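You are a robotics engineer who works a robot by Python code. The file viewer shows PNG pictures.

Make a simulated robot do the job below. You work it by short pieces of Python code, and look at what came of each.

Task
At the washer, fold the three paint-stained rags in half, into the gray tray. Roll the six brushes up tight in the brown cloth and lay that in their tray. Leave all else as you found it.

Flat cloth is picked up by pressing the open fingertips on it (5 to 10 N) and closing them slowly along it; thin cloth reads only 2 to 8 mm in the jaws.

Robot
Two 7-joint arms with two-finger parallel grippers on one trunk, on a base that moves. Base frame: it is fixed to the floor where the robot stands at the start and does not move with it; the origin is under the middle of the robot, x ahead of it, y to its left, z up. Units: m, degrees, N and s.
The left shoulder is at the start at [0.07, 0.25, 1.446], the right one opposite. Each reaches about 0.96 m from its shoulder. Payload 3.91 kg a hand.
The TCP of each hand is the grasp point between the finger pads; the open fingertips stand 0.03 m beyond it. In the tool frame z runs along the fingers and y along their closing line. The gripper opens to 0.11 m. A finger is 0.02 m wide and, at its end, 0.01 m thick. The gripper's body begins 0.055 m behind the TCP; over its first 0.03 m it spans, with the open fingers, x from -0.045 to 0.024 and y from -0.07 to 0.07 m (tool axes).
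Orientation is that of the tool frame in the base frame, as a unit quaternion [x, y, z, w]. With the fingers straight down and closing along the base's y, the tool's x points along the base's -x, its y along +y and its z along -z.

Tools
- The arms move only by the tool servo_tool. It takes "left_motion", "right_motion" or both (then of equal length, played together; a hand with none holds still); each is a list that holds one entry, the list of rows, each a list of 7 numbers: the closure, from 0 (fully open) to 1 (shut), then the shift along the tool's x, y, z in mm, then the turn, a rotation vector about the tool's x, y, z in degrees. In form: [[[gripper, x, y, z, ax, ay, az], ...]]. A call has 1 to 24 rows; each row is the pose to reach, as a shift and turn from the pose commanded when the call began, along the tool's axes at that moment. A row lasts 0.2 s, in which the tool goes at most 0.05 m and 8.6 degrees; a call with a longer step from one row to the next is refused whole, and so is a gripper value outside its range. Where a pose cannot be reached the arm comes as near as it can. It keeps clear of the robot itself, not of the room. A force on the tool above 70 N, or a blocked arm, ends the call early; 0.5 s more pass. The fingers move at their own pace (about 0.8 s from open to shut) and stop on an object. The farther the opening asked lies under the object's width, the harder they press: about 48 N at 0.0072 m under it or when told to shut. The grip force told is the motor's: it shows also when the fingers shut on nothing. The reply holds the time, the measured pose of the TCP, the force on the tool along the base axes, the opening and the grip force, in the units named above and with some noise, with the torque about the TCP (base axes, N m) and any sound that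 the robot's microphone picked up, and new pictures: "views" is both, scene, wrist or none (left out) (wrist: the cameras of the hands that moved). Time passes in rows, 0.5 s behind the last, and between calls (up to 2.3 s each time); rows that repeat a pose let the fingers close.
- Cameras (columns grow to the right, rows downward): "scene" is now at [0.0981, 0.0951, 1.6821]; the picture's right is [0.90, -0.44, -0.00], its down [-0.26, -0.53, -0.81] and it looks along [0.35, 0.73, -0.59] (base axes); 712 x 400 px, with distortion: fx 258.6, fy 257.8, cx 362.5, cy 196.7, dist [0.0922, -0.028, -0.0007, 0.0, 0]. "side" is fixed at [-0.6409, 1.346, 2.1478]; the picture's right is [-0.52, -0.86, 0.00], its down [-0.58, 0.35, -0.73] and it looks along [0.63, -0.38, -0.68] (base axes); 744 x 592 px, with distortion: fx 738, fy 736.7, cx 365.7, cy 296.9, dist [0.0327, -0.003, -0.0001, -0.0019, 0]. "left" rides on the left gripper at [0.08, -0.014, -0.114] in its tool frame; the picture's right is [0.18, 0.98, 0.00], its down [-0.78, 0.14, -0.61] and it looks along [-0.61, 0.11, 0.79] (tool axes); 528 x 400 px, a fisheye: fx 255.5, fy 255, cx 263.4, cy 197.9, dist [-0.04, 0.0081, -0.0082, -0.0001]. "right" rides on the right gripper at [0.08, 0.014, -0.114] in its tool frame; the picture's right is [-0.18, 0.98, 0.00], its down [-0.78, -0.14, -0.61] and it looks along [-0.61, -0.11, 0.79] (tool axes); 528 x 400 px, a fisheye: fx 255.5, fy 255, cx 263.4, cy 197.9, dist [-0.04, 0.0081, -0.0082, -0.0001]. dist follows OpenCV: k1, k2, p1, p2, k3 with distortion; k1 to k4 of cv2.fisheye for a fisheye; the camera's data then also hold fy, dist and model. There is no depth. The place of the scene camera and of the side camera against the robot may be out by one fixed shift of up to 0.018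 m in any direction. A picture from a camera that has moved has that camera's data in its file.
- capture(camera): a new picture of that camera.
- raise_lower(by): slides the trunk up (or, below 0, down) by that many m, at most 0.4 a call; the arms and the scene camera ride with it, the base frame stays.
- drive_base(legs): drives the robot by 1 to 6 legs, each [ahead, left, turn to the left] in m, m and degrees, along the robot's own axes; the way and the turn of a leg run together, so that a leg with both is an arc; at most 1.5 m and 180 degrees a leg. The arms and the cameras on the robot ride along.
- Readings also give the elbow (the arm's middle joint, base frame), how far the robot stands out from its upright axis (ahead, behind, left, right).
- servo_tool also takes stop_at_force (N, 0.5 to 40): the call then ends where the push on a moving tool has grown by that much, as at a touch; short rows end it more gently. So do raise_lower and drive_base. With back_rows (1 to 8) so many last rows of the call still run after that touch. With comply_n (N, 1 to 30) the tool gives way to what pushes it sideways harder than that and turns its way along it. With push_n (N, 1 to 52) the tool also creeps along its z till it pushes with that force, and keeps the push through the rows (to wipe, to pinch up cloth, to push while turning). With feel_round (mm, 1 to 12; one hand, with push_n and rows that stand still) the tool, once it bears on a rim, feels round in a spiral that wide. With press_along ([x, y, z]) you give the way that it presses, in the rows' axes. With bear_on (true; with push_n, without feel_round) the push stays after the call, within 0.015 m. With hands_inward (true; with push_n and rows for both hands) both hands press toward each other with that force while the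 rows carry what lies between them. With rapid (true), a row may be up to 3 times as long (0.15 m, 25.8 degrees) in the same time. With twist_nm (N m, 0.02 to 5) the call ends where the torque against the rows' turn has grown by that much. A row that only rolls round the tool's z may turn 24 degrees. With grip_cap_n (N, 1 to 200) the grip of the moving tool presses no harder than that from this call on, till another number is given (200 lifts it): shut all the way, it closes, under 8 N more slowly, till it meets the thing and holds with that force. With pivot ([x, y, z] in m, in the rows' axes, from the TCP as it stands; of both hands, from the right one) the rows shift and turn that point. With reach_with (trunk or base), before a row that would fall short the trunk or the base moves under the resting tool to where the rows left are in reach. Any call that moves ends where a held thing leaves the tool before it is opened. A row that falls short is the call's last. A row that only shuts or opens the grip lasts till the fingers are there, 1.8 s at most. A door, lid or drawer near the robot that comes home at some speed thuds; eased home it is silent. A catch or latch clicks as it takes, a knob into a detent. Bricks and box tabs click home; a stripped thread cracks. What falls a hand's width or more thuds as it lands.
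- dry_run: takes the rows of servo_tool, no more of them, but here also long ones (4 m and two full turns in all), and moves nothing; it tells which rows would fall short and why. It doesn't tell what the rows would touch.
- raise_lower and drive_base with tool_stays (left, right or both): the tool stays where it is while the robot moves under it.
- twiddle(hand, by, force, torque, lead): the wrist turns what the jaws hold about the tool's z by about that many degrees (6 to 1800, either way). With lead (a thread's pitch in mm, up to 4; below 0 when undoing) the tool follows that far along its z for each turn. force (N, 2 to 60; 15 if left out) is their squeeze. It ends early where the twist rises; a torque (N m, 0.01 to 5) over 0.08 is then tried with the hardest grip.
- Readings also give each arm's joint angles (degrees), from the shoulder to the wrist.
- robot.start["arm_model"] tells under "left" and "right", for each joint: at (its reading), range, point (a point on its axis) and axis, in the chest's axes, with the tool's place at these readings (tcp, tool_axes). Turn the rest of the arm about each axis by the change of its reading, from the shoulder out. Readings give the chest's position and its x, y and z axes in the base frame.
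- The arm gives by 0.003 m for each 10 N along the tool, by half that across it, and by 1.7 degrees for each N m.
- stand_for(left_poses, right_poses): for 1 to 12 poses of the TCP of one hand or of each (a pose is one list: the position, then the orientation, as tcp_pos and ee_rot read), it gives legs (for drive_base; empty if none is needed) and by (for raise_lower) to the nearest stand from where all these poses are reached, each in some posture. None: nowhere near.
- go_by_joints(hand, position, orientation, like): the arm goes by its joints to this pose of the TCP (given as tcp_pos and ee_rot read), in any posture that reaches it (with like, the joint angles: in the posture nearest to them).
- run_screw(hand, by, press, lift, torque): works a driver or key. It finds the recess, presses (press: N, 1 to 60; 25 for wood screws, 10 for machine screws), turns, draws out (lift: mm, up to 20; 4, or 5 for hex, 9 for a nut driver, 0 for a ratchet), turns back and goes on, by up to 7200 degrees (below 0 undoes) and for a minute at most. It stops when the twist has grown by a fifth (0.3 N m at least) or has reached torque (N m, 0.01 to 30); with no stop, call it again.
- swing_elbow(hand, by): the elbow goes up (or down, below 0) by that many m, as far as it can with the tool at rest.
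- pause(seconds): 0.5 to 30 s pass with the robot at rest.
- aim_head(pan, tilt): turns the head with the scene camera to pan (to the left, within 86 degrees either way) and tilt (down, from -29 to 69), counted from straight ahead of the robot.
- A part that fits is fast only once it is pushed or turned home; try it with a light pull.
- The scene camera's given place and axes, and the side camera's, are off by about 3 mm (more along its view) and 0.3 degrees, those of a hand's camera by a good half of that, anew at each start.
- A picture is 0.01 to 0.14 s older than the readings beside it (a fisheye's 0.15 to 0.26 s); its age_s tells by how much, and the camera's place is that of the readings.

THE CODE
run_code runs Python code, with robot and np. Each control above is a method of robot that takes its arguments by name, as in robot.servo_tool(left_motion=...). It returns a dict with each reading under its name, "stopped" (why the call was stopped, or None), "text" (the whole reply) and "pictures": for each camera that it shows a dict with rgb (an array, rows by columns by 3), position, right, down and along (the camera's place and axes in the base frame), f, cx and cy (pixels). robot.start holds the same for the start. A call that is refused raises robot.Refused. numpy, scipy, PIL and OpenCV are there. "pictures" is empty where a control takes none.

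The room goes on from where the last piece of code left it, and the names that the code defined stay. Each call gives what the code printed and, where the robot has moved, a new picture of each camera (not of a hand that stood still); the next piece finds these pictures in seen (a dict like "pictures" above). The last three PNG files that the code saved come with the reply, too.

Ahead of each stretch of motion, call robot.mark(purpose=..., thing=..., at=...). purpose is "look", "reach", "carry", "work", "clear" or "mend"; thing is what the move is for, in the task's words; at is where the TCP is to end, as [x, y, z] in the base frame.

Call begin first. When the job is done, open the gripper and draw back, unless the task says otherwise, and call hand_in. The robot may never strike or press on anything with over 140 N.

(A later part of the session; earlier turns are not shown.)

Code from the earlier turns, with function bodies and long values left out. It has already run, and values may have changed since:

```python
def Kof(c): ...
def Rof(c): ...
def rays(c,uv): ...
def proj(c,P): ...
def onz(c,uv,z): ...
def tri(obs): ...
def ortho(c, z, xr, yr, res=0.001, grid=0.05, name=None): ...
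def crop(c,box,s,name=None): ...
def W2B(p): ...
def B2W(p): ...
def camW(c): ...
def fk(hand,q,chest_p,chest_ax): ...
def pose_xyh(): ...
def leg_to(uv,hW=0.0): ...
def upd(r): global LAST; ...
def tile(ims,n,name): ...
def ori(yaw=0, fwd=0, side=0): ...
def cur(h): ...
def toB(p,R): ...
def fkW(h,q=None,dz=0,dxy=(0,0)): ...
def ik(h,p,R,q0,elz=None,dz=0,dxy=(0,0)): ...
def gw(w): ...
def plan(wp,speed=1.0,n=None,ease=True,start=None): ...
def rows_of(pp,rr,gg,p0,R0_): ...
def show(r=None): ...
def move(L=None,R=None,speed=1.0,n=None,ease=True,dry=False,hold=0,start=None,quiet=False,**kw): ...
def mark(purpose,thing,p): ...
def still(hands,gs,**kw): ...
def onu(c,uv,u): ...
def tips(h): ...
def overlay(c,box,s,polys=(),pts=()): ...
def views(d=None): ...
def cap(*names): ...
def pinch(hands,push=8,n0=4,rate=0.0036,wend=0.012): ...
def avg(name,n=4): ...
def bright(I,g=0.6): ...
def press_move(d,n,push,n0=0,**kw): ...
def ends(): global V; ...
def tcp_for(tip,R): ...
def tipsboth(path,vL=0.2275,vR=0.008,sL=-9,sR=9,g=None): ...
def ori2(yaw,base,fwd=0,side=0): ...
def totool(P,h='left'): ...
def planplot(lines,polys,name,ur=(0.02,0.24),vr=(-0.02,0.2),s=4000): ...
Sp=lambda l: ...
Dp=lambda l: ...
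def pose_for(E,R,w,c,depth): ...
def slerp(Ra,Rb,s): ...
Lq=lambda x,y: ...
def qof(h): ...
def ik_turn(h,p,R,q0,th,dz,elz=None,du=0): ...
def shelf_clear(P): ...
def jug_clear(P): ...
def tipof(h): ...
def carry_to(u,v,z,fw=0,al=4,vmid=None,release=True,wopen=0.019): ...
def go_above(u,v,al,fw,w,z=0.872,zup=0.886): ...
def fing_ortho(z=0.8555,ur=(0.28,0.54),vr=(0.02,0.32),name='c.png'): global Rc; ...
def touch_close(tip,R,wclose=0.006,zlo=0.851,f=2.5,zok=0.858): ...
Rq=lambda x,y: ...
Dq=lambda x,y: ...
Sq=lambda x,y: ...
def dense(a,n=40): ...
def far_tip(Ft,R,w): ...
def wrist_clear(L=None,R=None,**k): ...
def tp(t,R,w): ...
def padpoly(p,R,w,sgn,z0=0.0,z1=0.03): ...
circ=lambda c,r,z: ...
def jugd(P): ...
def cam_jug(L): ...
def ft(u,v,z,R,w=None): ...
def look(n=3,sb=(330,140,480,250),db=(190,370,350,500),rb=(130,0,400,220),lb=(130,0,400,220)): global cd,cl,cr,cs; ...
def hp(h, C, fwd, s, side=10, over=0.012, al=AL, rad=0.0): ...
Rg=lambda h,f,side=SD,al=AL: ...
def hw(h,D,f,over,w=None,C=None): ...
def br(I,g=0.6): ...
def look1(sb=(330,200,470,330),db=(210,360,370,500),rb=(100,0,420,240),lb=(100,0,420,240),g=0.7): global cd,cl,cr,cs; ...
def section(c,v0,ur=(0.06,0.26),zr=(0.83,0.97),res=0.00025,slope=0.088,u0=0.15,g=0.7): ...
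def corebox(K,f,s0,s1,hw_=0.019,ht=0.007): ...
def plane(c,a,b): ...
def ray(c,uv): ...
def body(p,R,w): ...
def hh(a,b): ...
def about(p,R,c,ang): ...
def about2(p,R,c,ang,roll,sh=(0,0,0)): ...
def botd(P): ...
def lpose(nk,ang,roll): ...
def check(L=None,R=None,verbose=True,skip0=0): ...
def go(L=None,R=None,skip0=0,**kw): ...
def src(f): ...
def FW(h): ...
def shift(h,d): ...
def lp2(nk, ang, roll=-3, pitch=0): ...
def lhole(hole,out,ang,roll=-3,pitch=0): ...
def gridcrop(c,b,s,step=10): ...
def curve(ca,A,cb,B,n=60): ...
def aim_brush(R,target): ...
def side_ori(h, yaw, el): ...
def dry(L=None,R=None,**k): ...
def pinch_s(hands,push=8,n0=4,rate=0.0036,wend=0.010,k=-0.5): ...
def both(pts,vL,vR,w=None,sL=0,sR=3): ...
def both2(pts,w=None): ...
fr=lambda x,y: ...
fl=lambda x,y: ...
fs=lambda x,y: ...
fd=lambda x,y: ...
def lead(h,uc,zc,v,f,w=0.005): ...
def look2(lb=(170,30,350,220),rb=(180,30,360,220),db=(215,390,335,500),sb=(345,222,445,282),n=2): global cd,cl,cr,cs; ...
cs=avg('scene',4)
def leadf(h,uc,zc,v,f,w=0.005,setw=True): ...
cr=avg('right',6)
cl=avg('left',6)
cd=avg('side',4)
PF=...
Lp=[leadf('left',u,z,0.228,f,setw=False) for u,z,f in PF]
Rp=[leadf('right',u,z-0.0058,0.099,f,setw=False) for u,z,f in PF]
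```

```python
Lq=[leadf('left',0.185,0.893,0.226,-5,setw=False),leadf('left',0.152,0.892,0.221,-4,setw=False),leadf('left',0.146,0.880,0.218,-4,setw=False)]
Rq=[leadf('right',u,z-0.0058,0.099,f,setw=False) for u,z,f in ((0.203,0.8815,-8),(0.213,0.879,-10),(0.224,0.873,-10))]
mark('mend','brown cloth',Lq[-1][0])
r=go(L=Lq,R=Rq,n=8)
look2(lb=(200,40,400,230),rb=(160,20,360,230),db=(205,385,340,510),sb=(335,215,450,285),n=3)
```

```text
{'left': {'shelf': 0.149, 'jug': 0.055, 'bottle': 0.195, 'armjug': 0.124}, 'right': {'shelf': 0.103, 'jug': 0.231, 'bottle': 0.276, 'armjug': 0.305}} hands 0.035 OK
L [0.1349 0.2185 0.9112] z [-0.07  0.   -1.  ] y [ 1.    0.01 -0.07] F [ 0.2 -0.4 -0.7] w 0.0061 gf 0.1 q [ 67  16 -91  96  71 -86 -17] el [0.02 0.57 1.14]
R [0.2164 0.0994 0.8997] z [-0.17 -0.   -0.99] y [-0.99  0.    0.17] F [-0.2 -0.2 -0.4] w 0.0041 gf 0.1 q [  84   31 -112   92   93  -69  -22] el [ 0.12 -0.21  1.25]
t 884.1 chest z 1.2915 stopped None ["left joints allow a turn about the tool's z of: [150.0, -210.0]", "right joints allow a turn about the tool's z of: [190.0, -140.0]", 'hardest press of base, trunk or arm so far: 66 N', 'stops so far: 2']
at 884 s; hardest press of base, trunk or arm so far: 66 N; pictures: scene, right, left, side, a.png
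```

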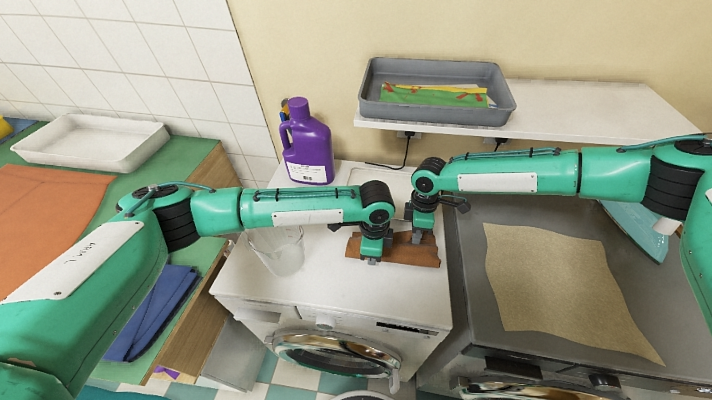

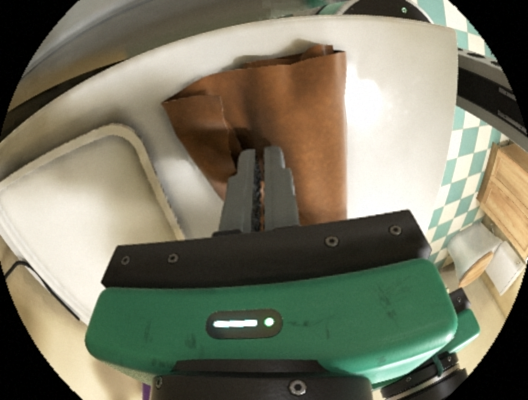

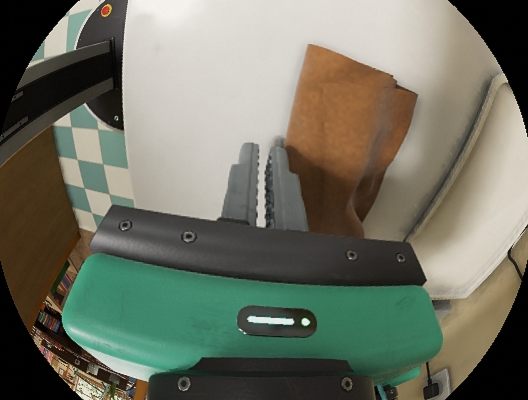

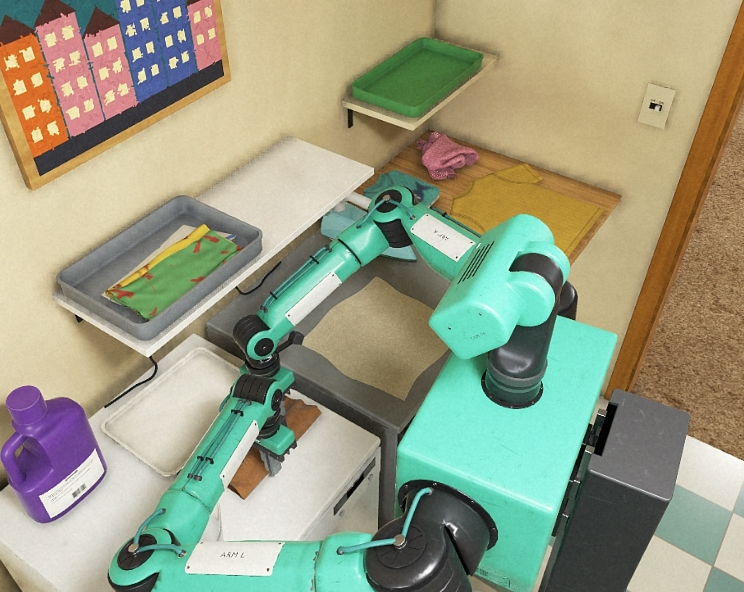

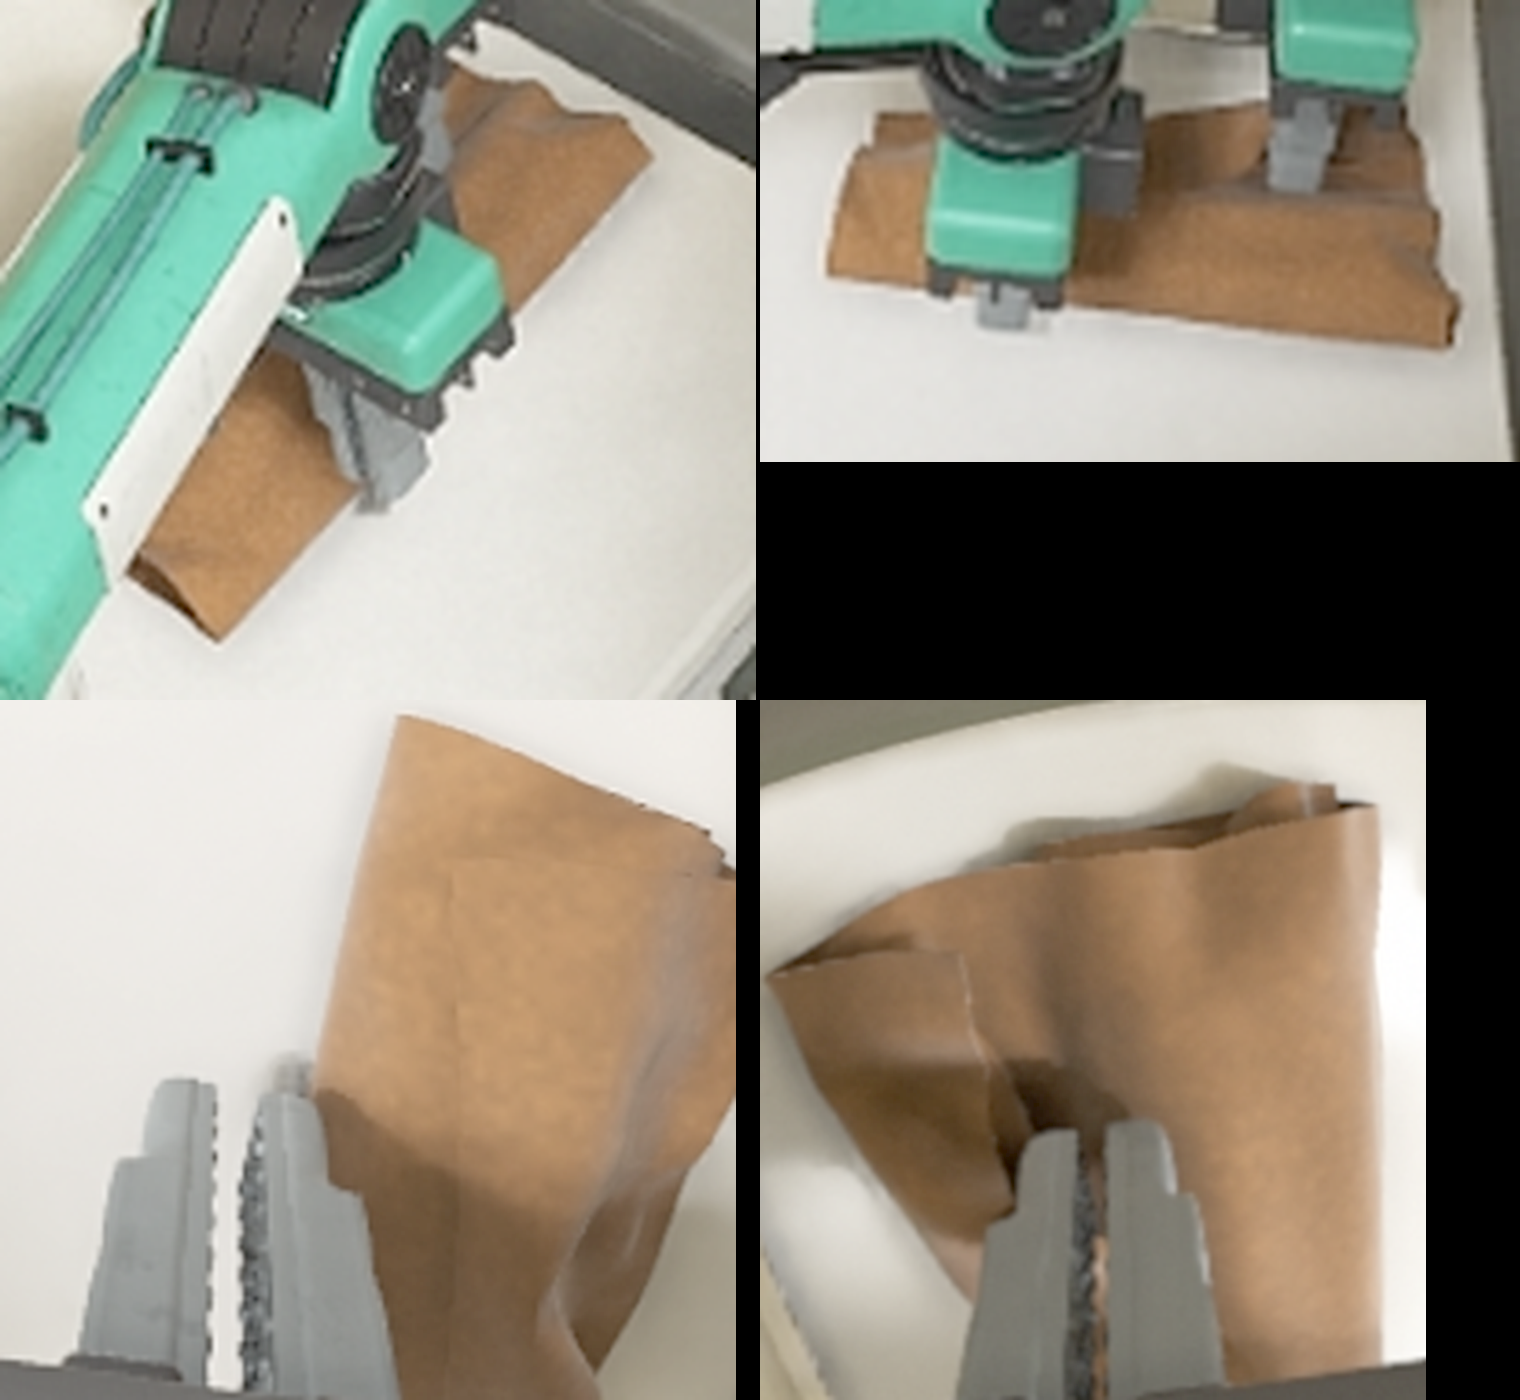

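```python
fl2=lambda x,y:(200+x/3.68-0.5,40+(y-700)/3.68-0.5)
print([np.round(onz(cl,fl2(*p),0.88)[0],3) for p in ((452,870),(458,1000),(460,1130),(455,1250),(448,1380))])
r=go(L=[leadf('left',0.160,0.8835,0.217,-8,setw=False),leadf('left',0.169,0.8828,0.216,-12,setw=False)],n=4,quiet=True)
F0=FW('left')
r=move(L=shift('left',(0,0,-0.007)),n=14,ease=False,stop_at_force=1.0)
p,Rr=cur('left'); print('lead corner',tipof('left')+Rr.apply([0,0.013,0]),F0,FW('left'))
```

```text
[array([0.155, 0.274, 0.88 ]), array([0.162, 0.253, 0.88 ]), array([0.169, 0.229, 0.88 ]), array([0.176, 0.204, 0.88 ]), array([0.186, 0.172, 0.88 ])]
{'left': {'shelf': 0.135, 'jug': 0.057, 'bottle': 0.19, 'armjug': 0.119}} hands 0.026 OK
L [0.1631 0.2157 0.9101] z [-0.2  -0.   -0.98] y [ 0.98  0.   -0.2 ] F [ 0.2 -0.3  0. ] w 0.0061 gf 0.1 q [ 68  13 -89  86  79 -89 -25] el [0.03 0.54 1.14]
R [0.2166 0.0992 0.8996] z [-0.17 -0.   -0.99] y [-0.99  0.    0.17] F [-0.2 -0.1 -0.3] w 0.0041 gf 0.1 q [  84   31 -112   92   93  -69  -22] el [ 0.12 -0.21  1.25]
t 888.0 chest z 1.2915 stopped stopped in row 12 (left hand): the force on the tool changed by as much as was asked; the commanded pose now lies on the row's line, as far along as the tool got ["left joints allow a turn about the tool's z of: [140.0, -180.0]", 'hardest press of base, trunk or arm so far: 66 N', 'stops so far: 2', "stopped in row 12 (left hand): the force on the tool changed by as much as was asked; the commanded pose now lies on the row's line, as far along as the tool got"]
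lead corner [0.1697 0.2156 0.8781] [ 0.   0.  -0.5] [ 0.1922 -0.3051  0.    ]
at 888 s; hardest press of base, trunk or arm so far: 66 N; pictures: scene, left, side
```

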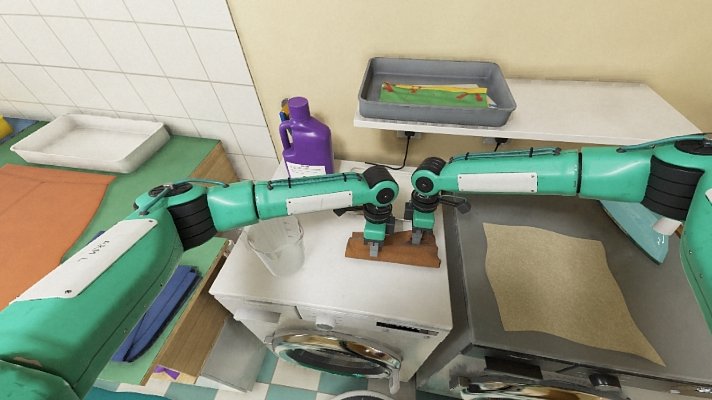

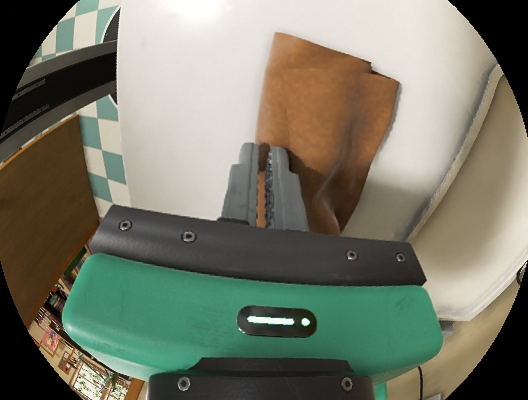

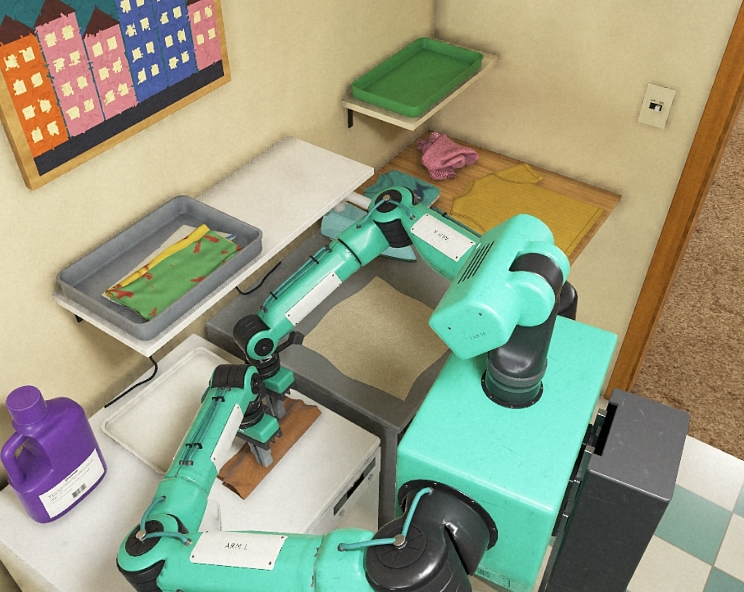

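```python
mark('work','brown cloth',leadf('left',0.278,0.862,0.216,5)[0])
r=go(L=[leadf('left',0.176,0.8787,0.2158,-12,setw=False),leadf('left',0.186,0.8793,0.2158,-12,setw=False),leadf('left',0.196,0.879,0.2158,-12,setw=False)],n=7,stop_at_force=2.5)
look2(lb=(170,20,400,230),rb=(160,20,360,230),db=(205,385,340,510),sb=(335,215,450,285),n=2)
```

```text
{'left': {'shelf': 0.112, 'jug': 0.064, 'bottle': 0.164, 'armjug': 0.118}} hands 0.023 OK
L [0.1901 0.2153 0.9113] z [-0.2  -0.   -0.98] y [ 0.98  0.   -0.2 ] F [-0.3 -0.1  0.9] w 0.0058 gf 0.0 q [ 68  11 -88  80  80 -90 -29] el [0.03 0.53 1.15]
R [0.2165 0.0991 0.8997] z [-0.17 -0.   -0.99] y [-0.99  0.    0.17] F [-0.2 -0.1 -0.3] w 0.0041 gf 0.1 q [  84   31 -112   92   93  -69  -22] el [ 0.12 -0.21  1.25]
t 889.8 chest z 1.2915 stopped None ["left joints allow a turn about the tool's z of: [140.0, -150.0]", 'hardest press of base, trunk or arm so far: 66 N', 'stops so far: 2']
at 890 s; hardest press of base, trunk or arm so far: 66 N; pictures: scene, left, side, a.png
```

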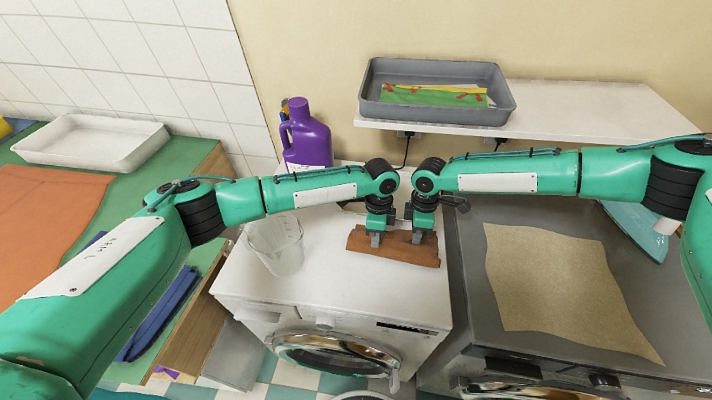

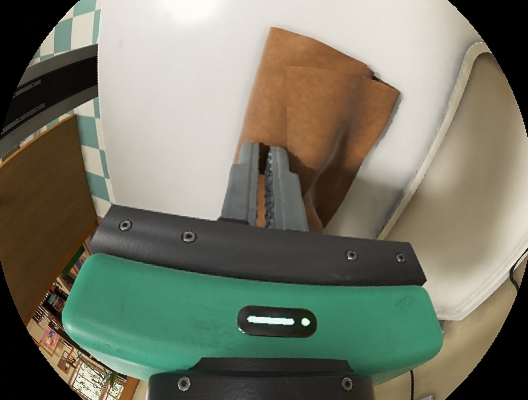

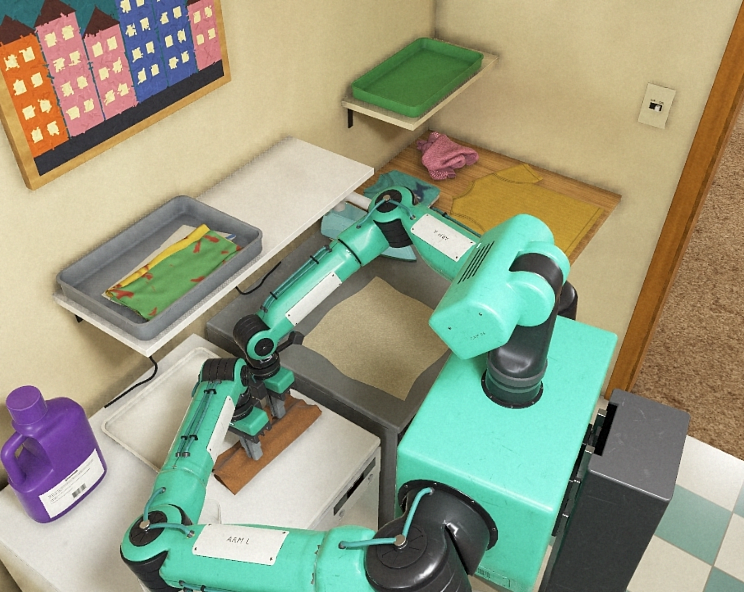

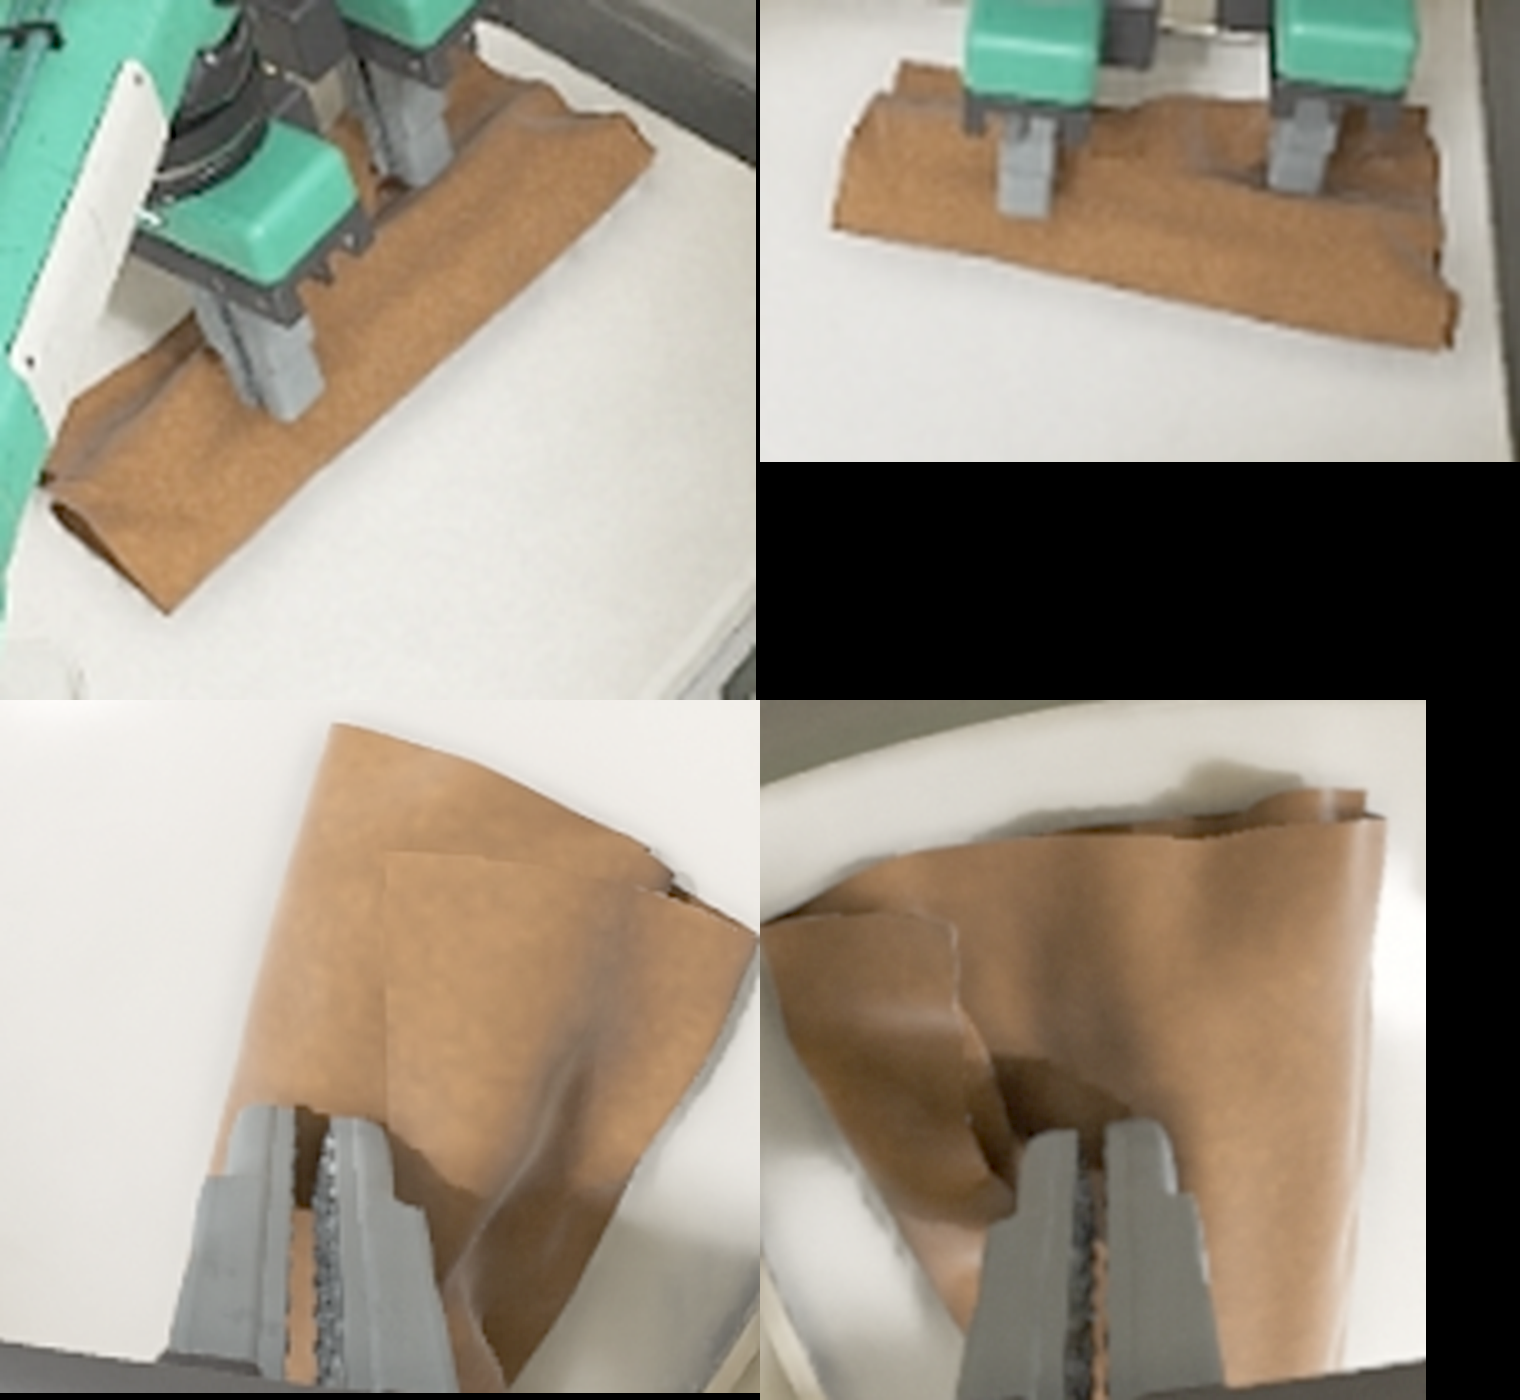

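```python
Lq=[leadf('left',0.196,0.884,0.2158,-12,setw=False),leadf('left',0.196,0.886,0.2158,-11,setw=False),leadf('left',0.197,0.886,0.2158,-10,setw=False),leadf('left',0.198,0.886,0.2158,-9,setw=False)]
Rq=[leadf('right',u,z,v,f,setw=False) for u,z,v,f in ((0.229,0.864,0.099,-10),(0.245,0.856,0.099,-6),(0.262,0.8545,0.099,0),(0.281,0.856,0.099,5))]
mark('work','brown cloth',Rq[-1][0])
r=go(L=Lq,R=Rq,n=10)
look2(lb=(170,20,400,230),rb=(190,20,410,230),db=(205,385,340,510),sb=(335,215,450,285),n=3)
```

```text
{'left': {'shelf': 0.112, 'jug': 0.071, 'bottle': 0.166, 'armjug': 0.122}, 'right': {'shelf': 0.104, 'jug': 0.24, 'bottle': 0.267, 'armjug': 0.312}} hands 0.03 OK
L [0.191  0.2161 0.9168] z [-0.16  0.   -0.99] y [ 0.99  0.   -0.16] F [ 0.3 -0.  -0.6] w 0.0061 gf 0.0 q [ 69  12 -88  82  78 -89 -27] el [0.03 0.54 1.15]
R [0.2662 0.0986 0.885 ] z [ 0.09 -0.   -1.  ] y [-1.    0.   -0.09] F [-0.4 -0.4 -0.1] w 0.0041 gf 0.1 q [  84   30 -115   91   78  -61  -16] el [ 0.12 -0.21  1.25]
t 892.9 chest z 1.2913 stopped None ["left joints allow a turn about the tool's z of: [140.0, -160.0]", "right joints allow a turn about the tool's z of: [190.0, -150.0]", 'hardest press of base, trunk or arm so far: 66 N', 'stops so far: 2']
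at 893 s; hardest press of base, trunk or arm so far: 66 N; pictures: scene, right, left, side, a.png
```

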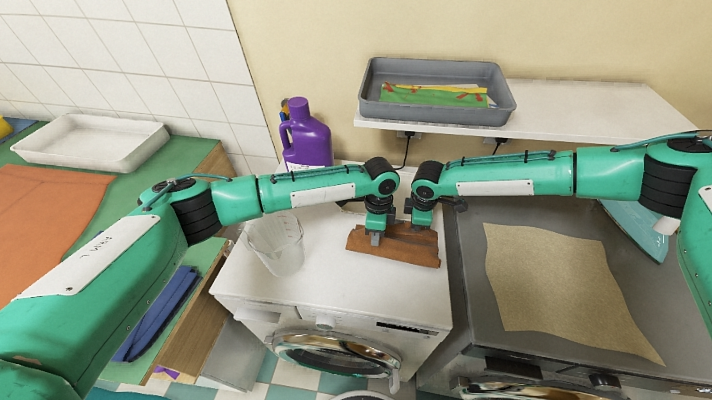

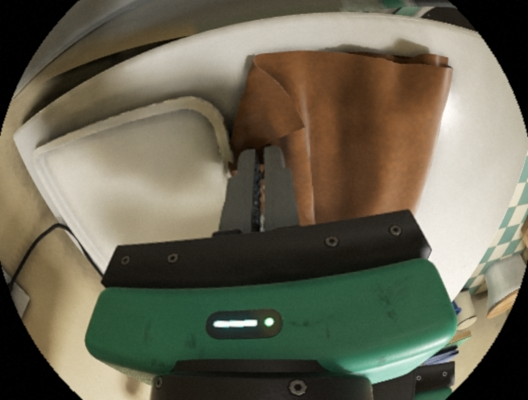

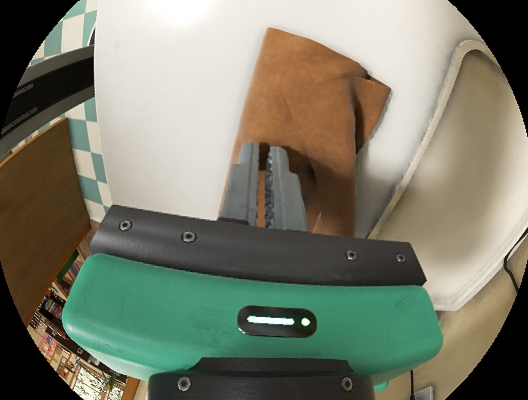

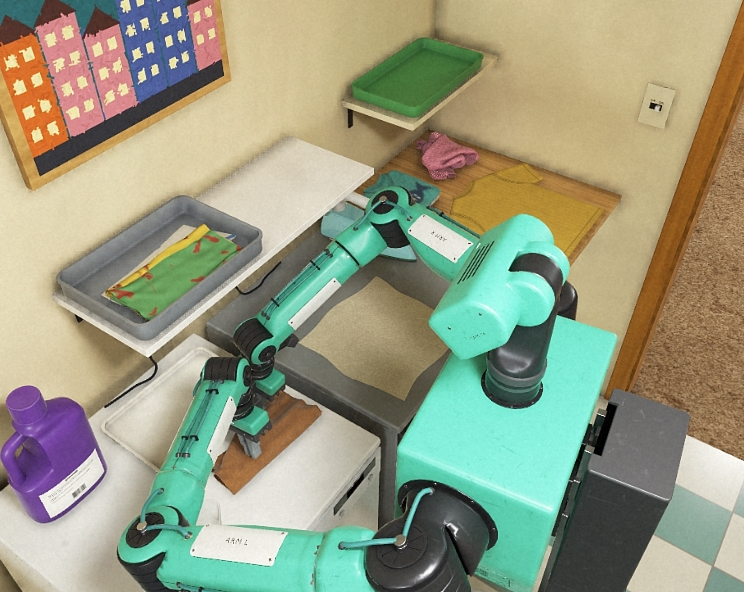

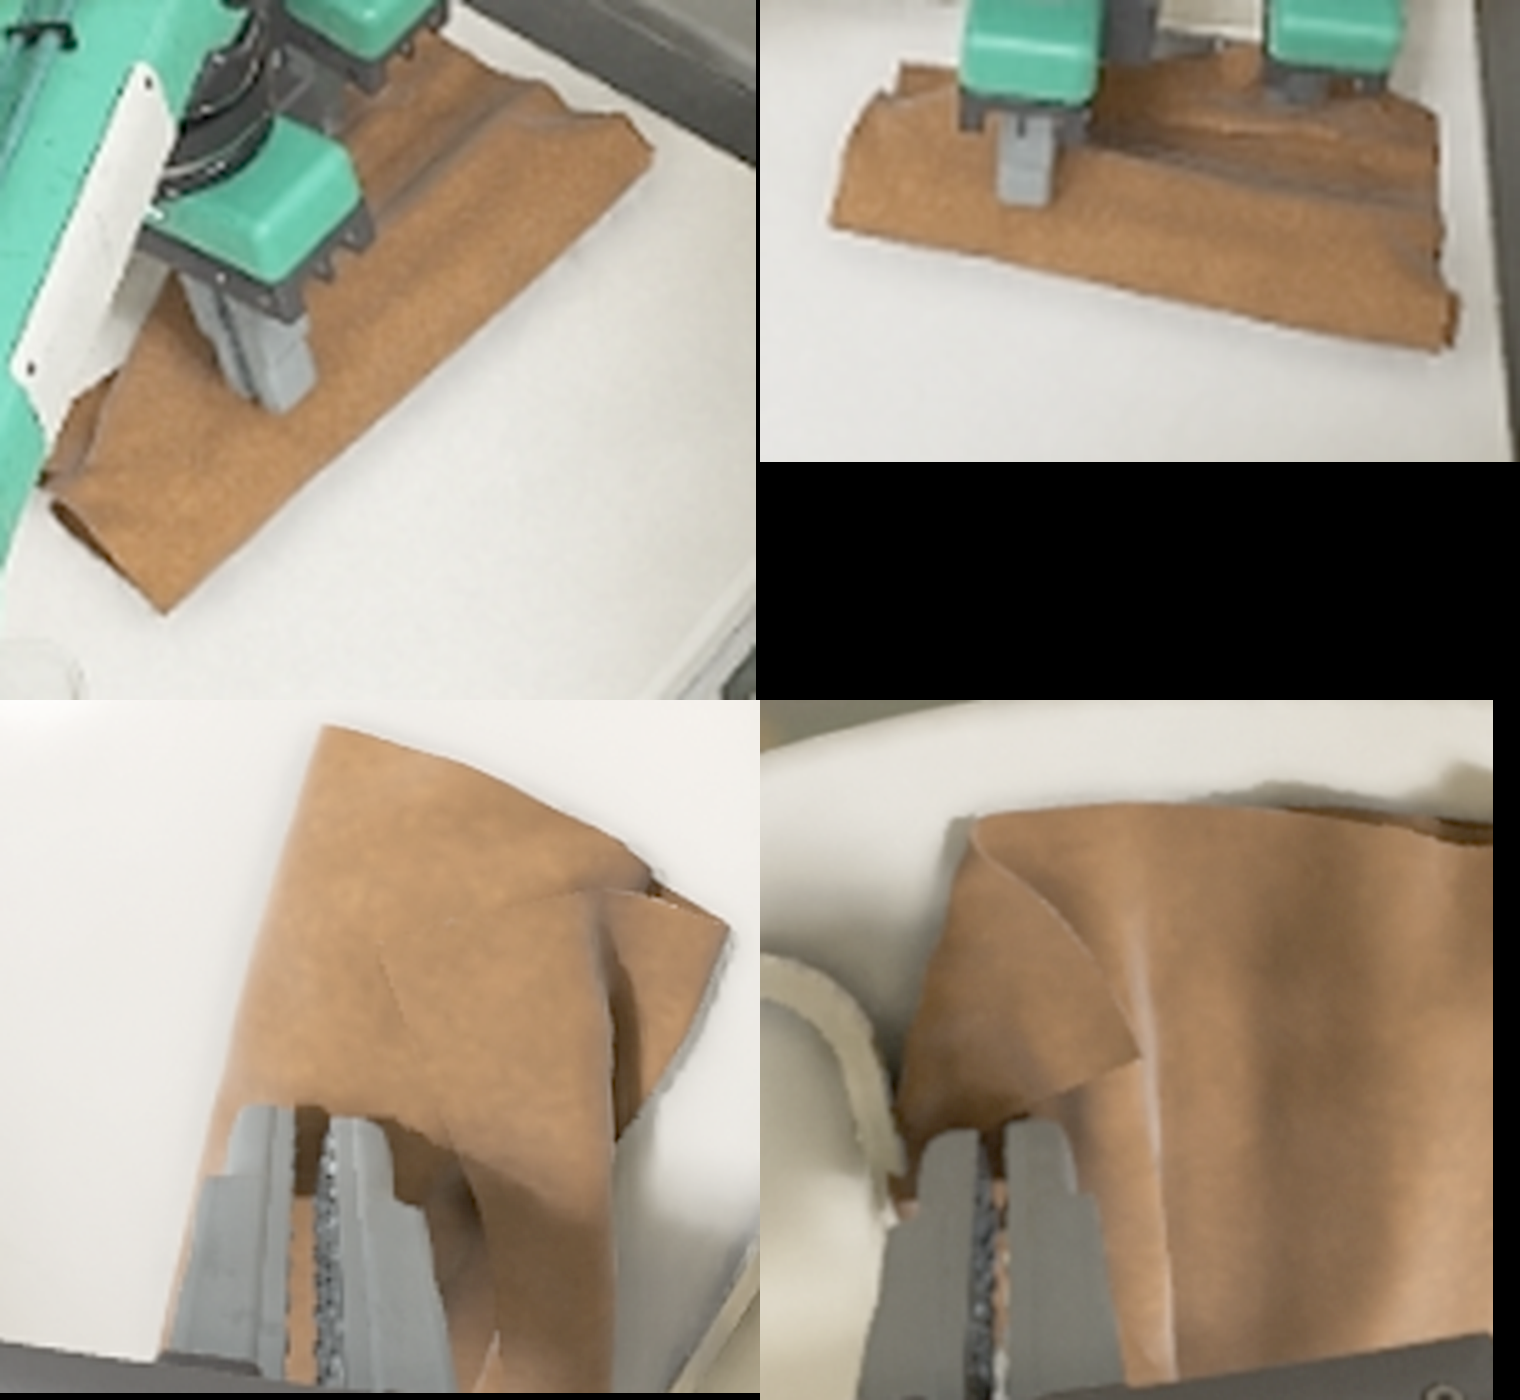

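```python
fl2=lambda x,y:(170+x/3.304-0.5,20+(y-700)/3.304-0.5)
print([np.round(onz(cl,fl2(*p),0.878)[0],3) for p in ((378,945),(420,1070),(455,1150),(480,1230),(495,1330))])
Lq=[leadf('left',u,z,v,f,setw=False) for u,z,v,f in ((0.204,0.8812,0.2135,-13),(0.214,0.8783,0.212,-16),(0.225,0.875,0.2135,-16),(0.236,0.871,0.218,-14),(0.248,0.865,0.226,-10))]
mark('work','brown cloth',leadf('left',0.283,0.862,0.245,5)[0])
r=go(L=Lq,n=11,stop_at_force=2.5)
look2(lb=(150,20,380,230),rb=(190,20,410,230),db=(205,385,340,510),sb=(335,215,450,285),n=2)
```

```text
[array([0.188, 0.259, 0.878]), array([0.201, 0.237, 0.878]), array([0.212, 0.222, 0.878]), array([0.222, 0.205, 0.878]), array([0.233, 0.18 , 0.878])]
{'left': {'shelf': 0.083, 'jug': 0.08, 'bottle': 0.116, 'armjug': 0.121}} hands 0.027 OK
L [0.2305 0.2162 0.9054] z [-0.24  0.01 -0.97] y [ 0.97 -0.01 -0.24] F [ 0.1 -0.   0.9] w 0.0041 gf 0.1 q [ 69   7 -87  69  81 -91 -36] el [0.04 0.5  1.15]
R [0.2661 0.099  0.8848] z [ 0.09  0.   -1.  ] y [-1.    0.   -0.09] F [-0.2 -0.6 -0.1] w 0.0041 gf 0.0 q [  84   30 -115   91   78  -61  -16] el [ 0.12 -0.21  1.25]
t 895.7 chest z 1.2913 stopped stopped in row 9 (left hand): the force on the tool changed by as much as was asked; the commanded pose now lies on the row's line, as far along as the tool got ["left joints allow a turn about the tool's z of: [130.0, -130.0]", 'hardest press of base, trunk or arm so far: 66 N', 'stops so far: 2', "stopped in row 9 (left hand): the force on the tool changed by as much as was asked; the commanded pose now lies on the row's line, as far along as the tool got"]
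at 896 s; hardest press of base, trunk or arm so far: 66 N; pictures: scene, left, side, a.png
```

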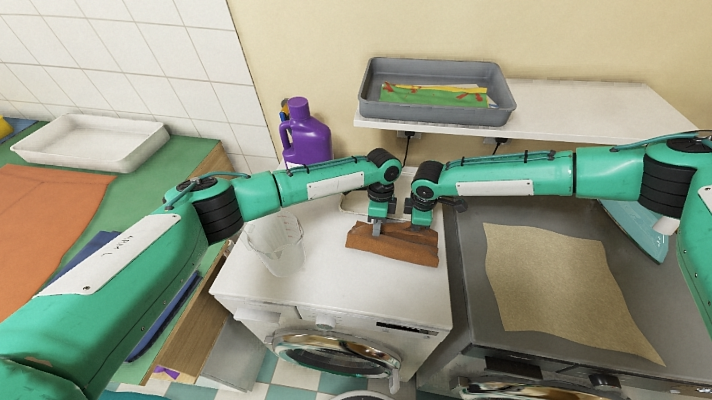

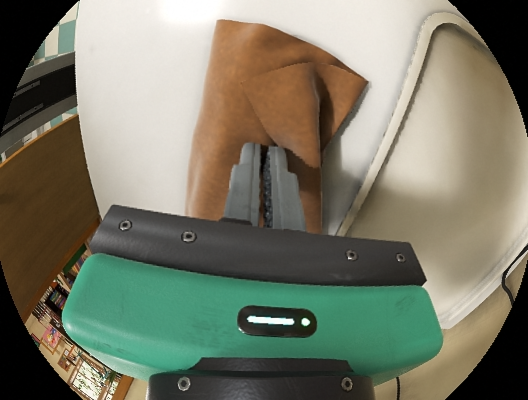

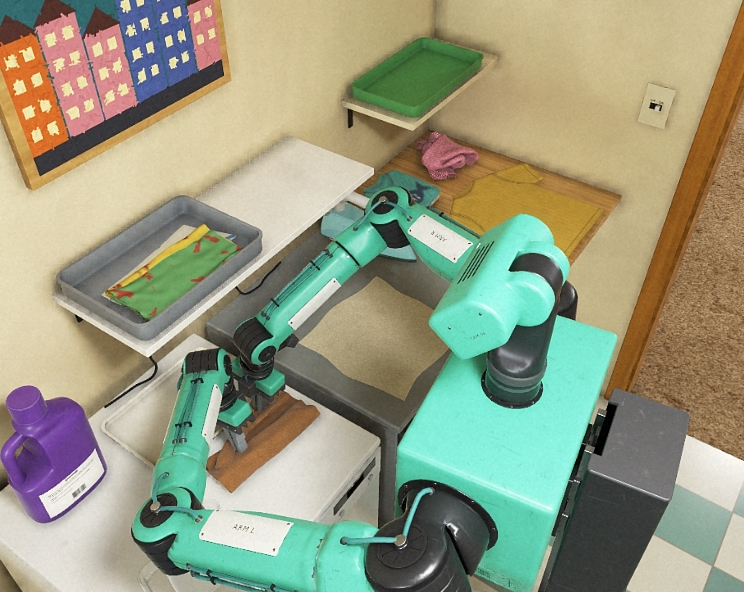

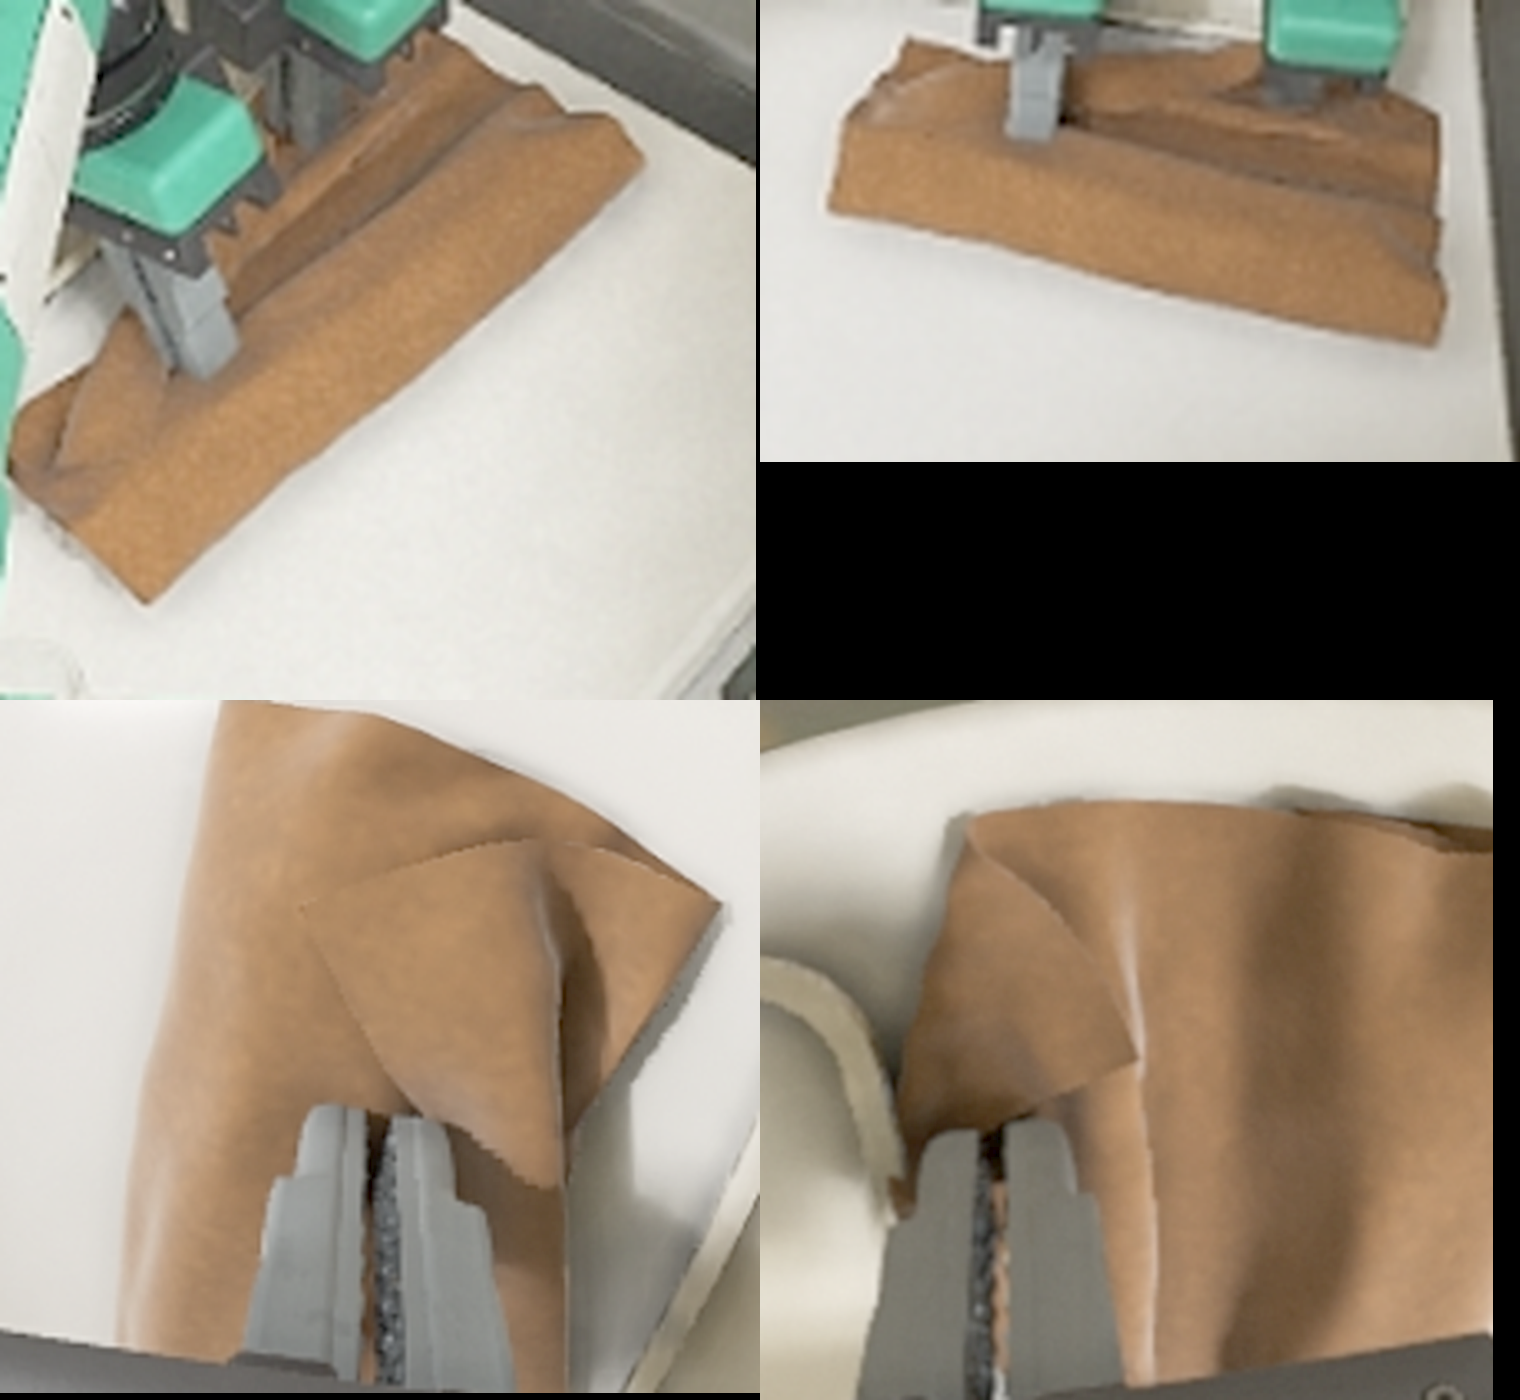

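```python
p,Rr=cur('left'); print(tipof('left'),tipof('left')+Rr.apply([0,0.012,0]),tipof('left')-Rr.apply([0,0.012,0]))
tile([br(ortho(c,0.868,(0.13,0.32),(0.02,0.32),res=0.0004,grid=0.01),0.8) for c in (cs,cd,cl,cr)],2,'b.png')
```

```text
[0.2234 0.2164 0.8762] [0.2351 0.2164 0.8734] [0.2118 0.2165 0.8791]
at 896 s; hardest press of base, trunk or arm so far: 66 N; pictures: b.png
```

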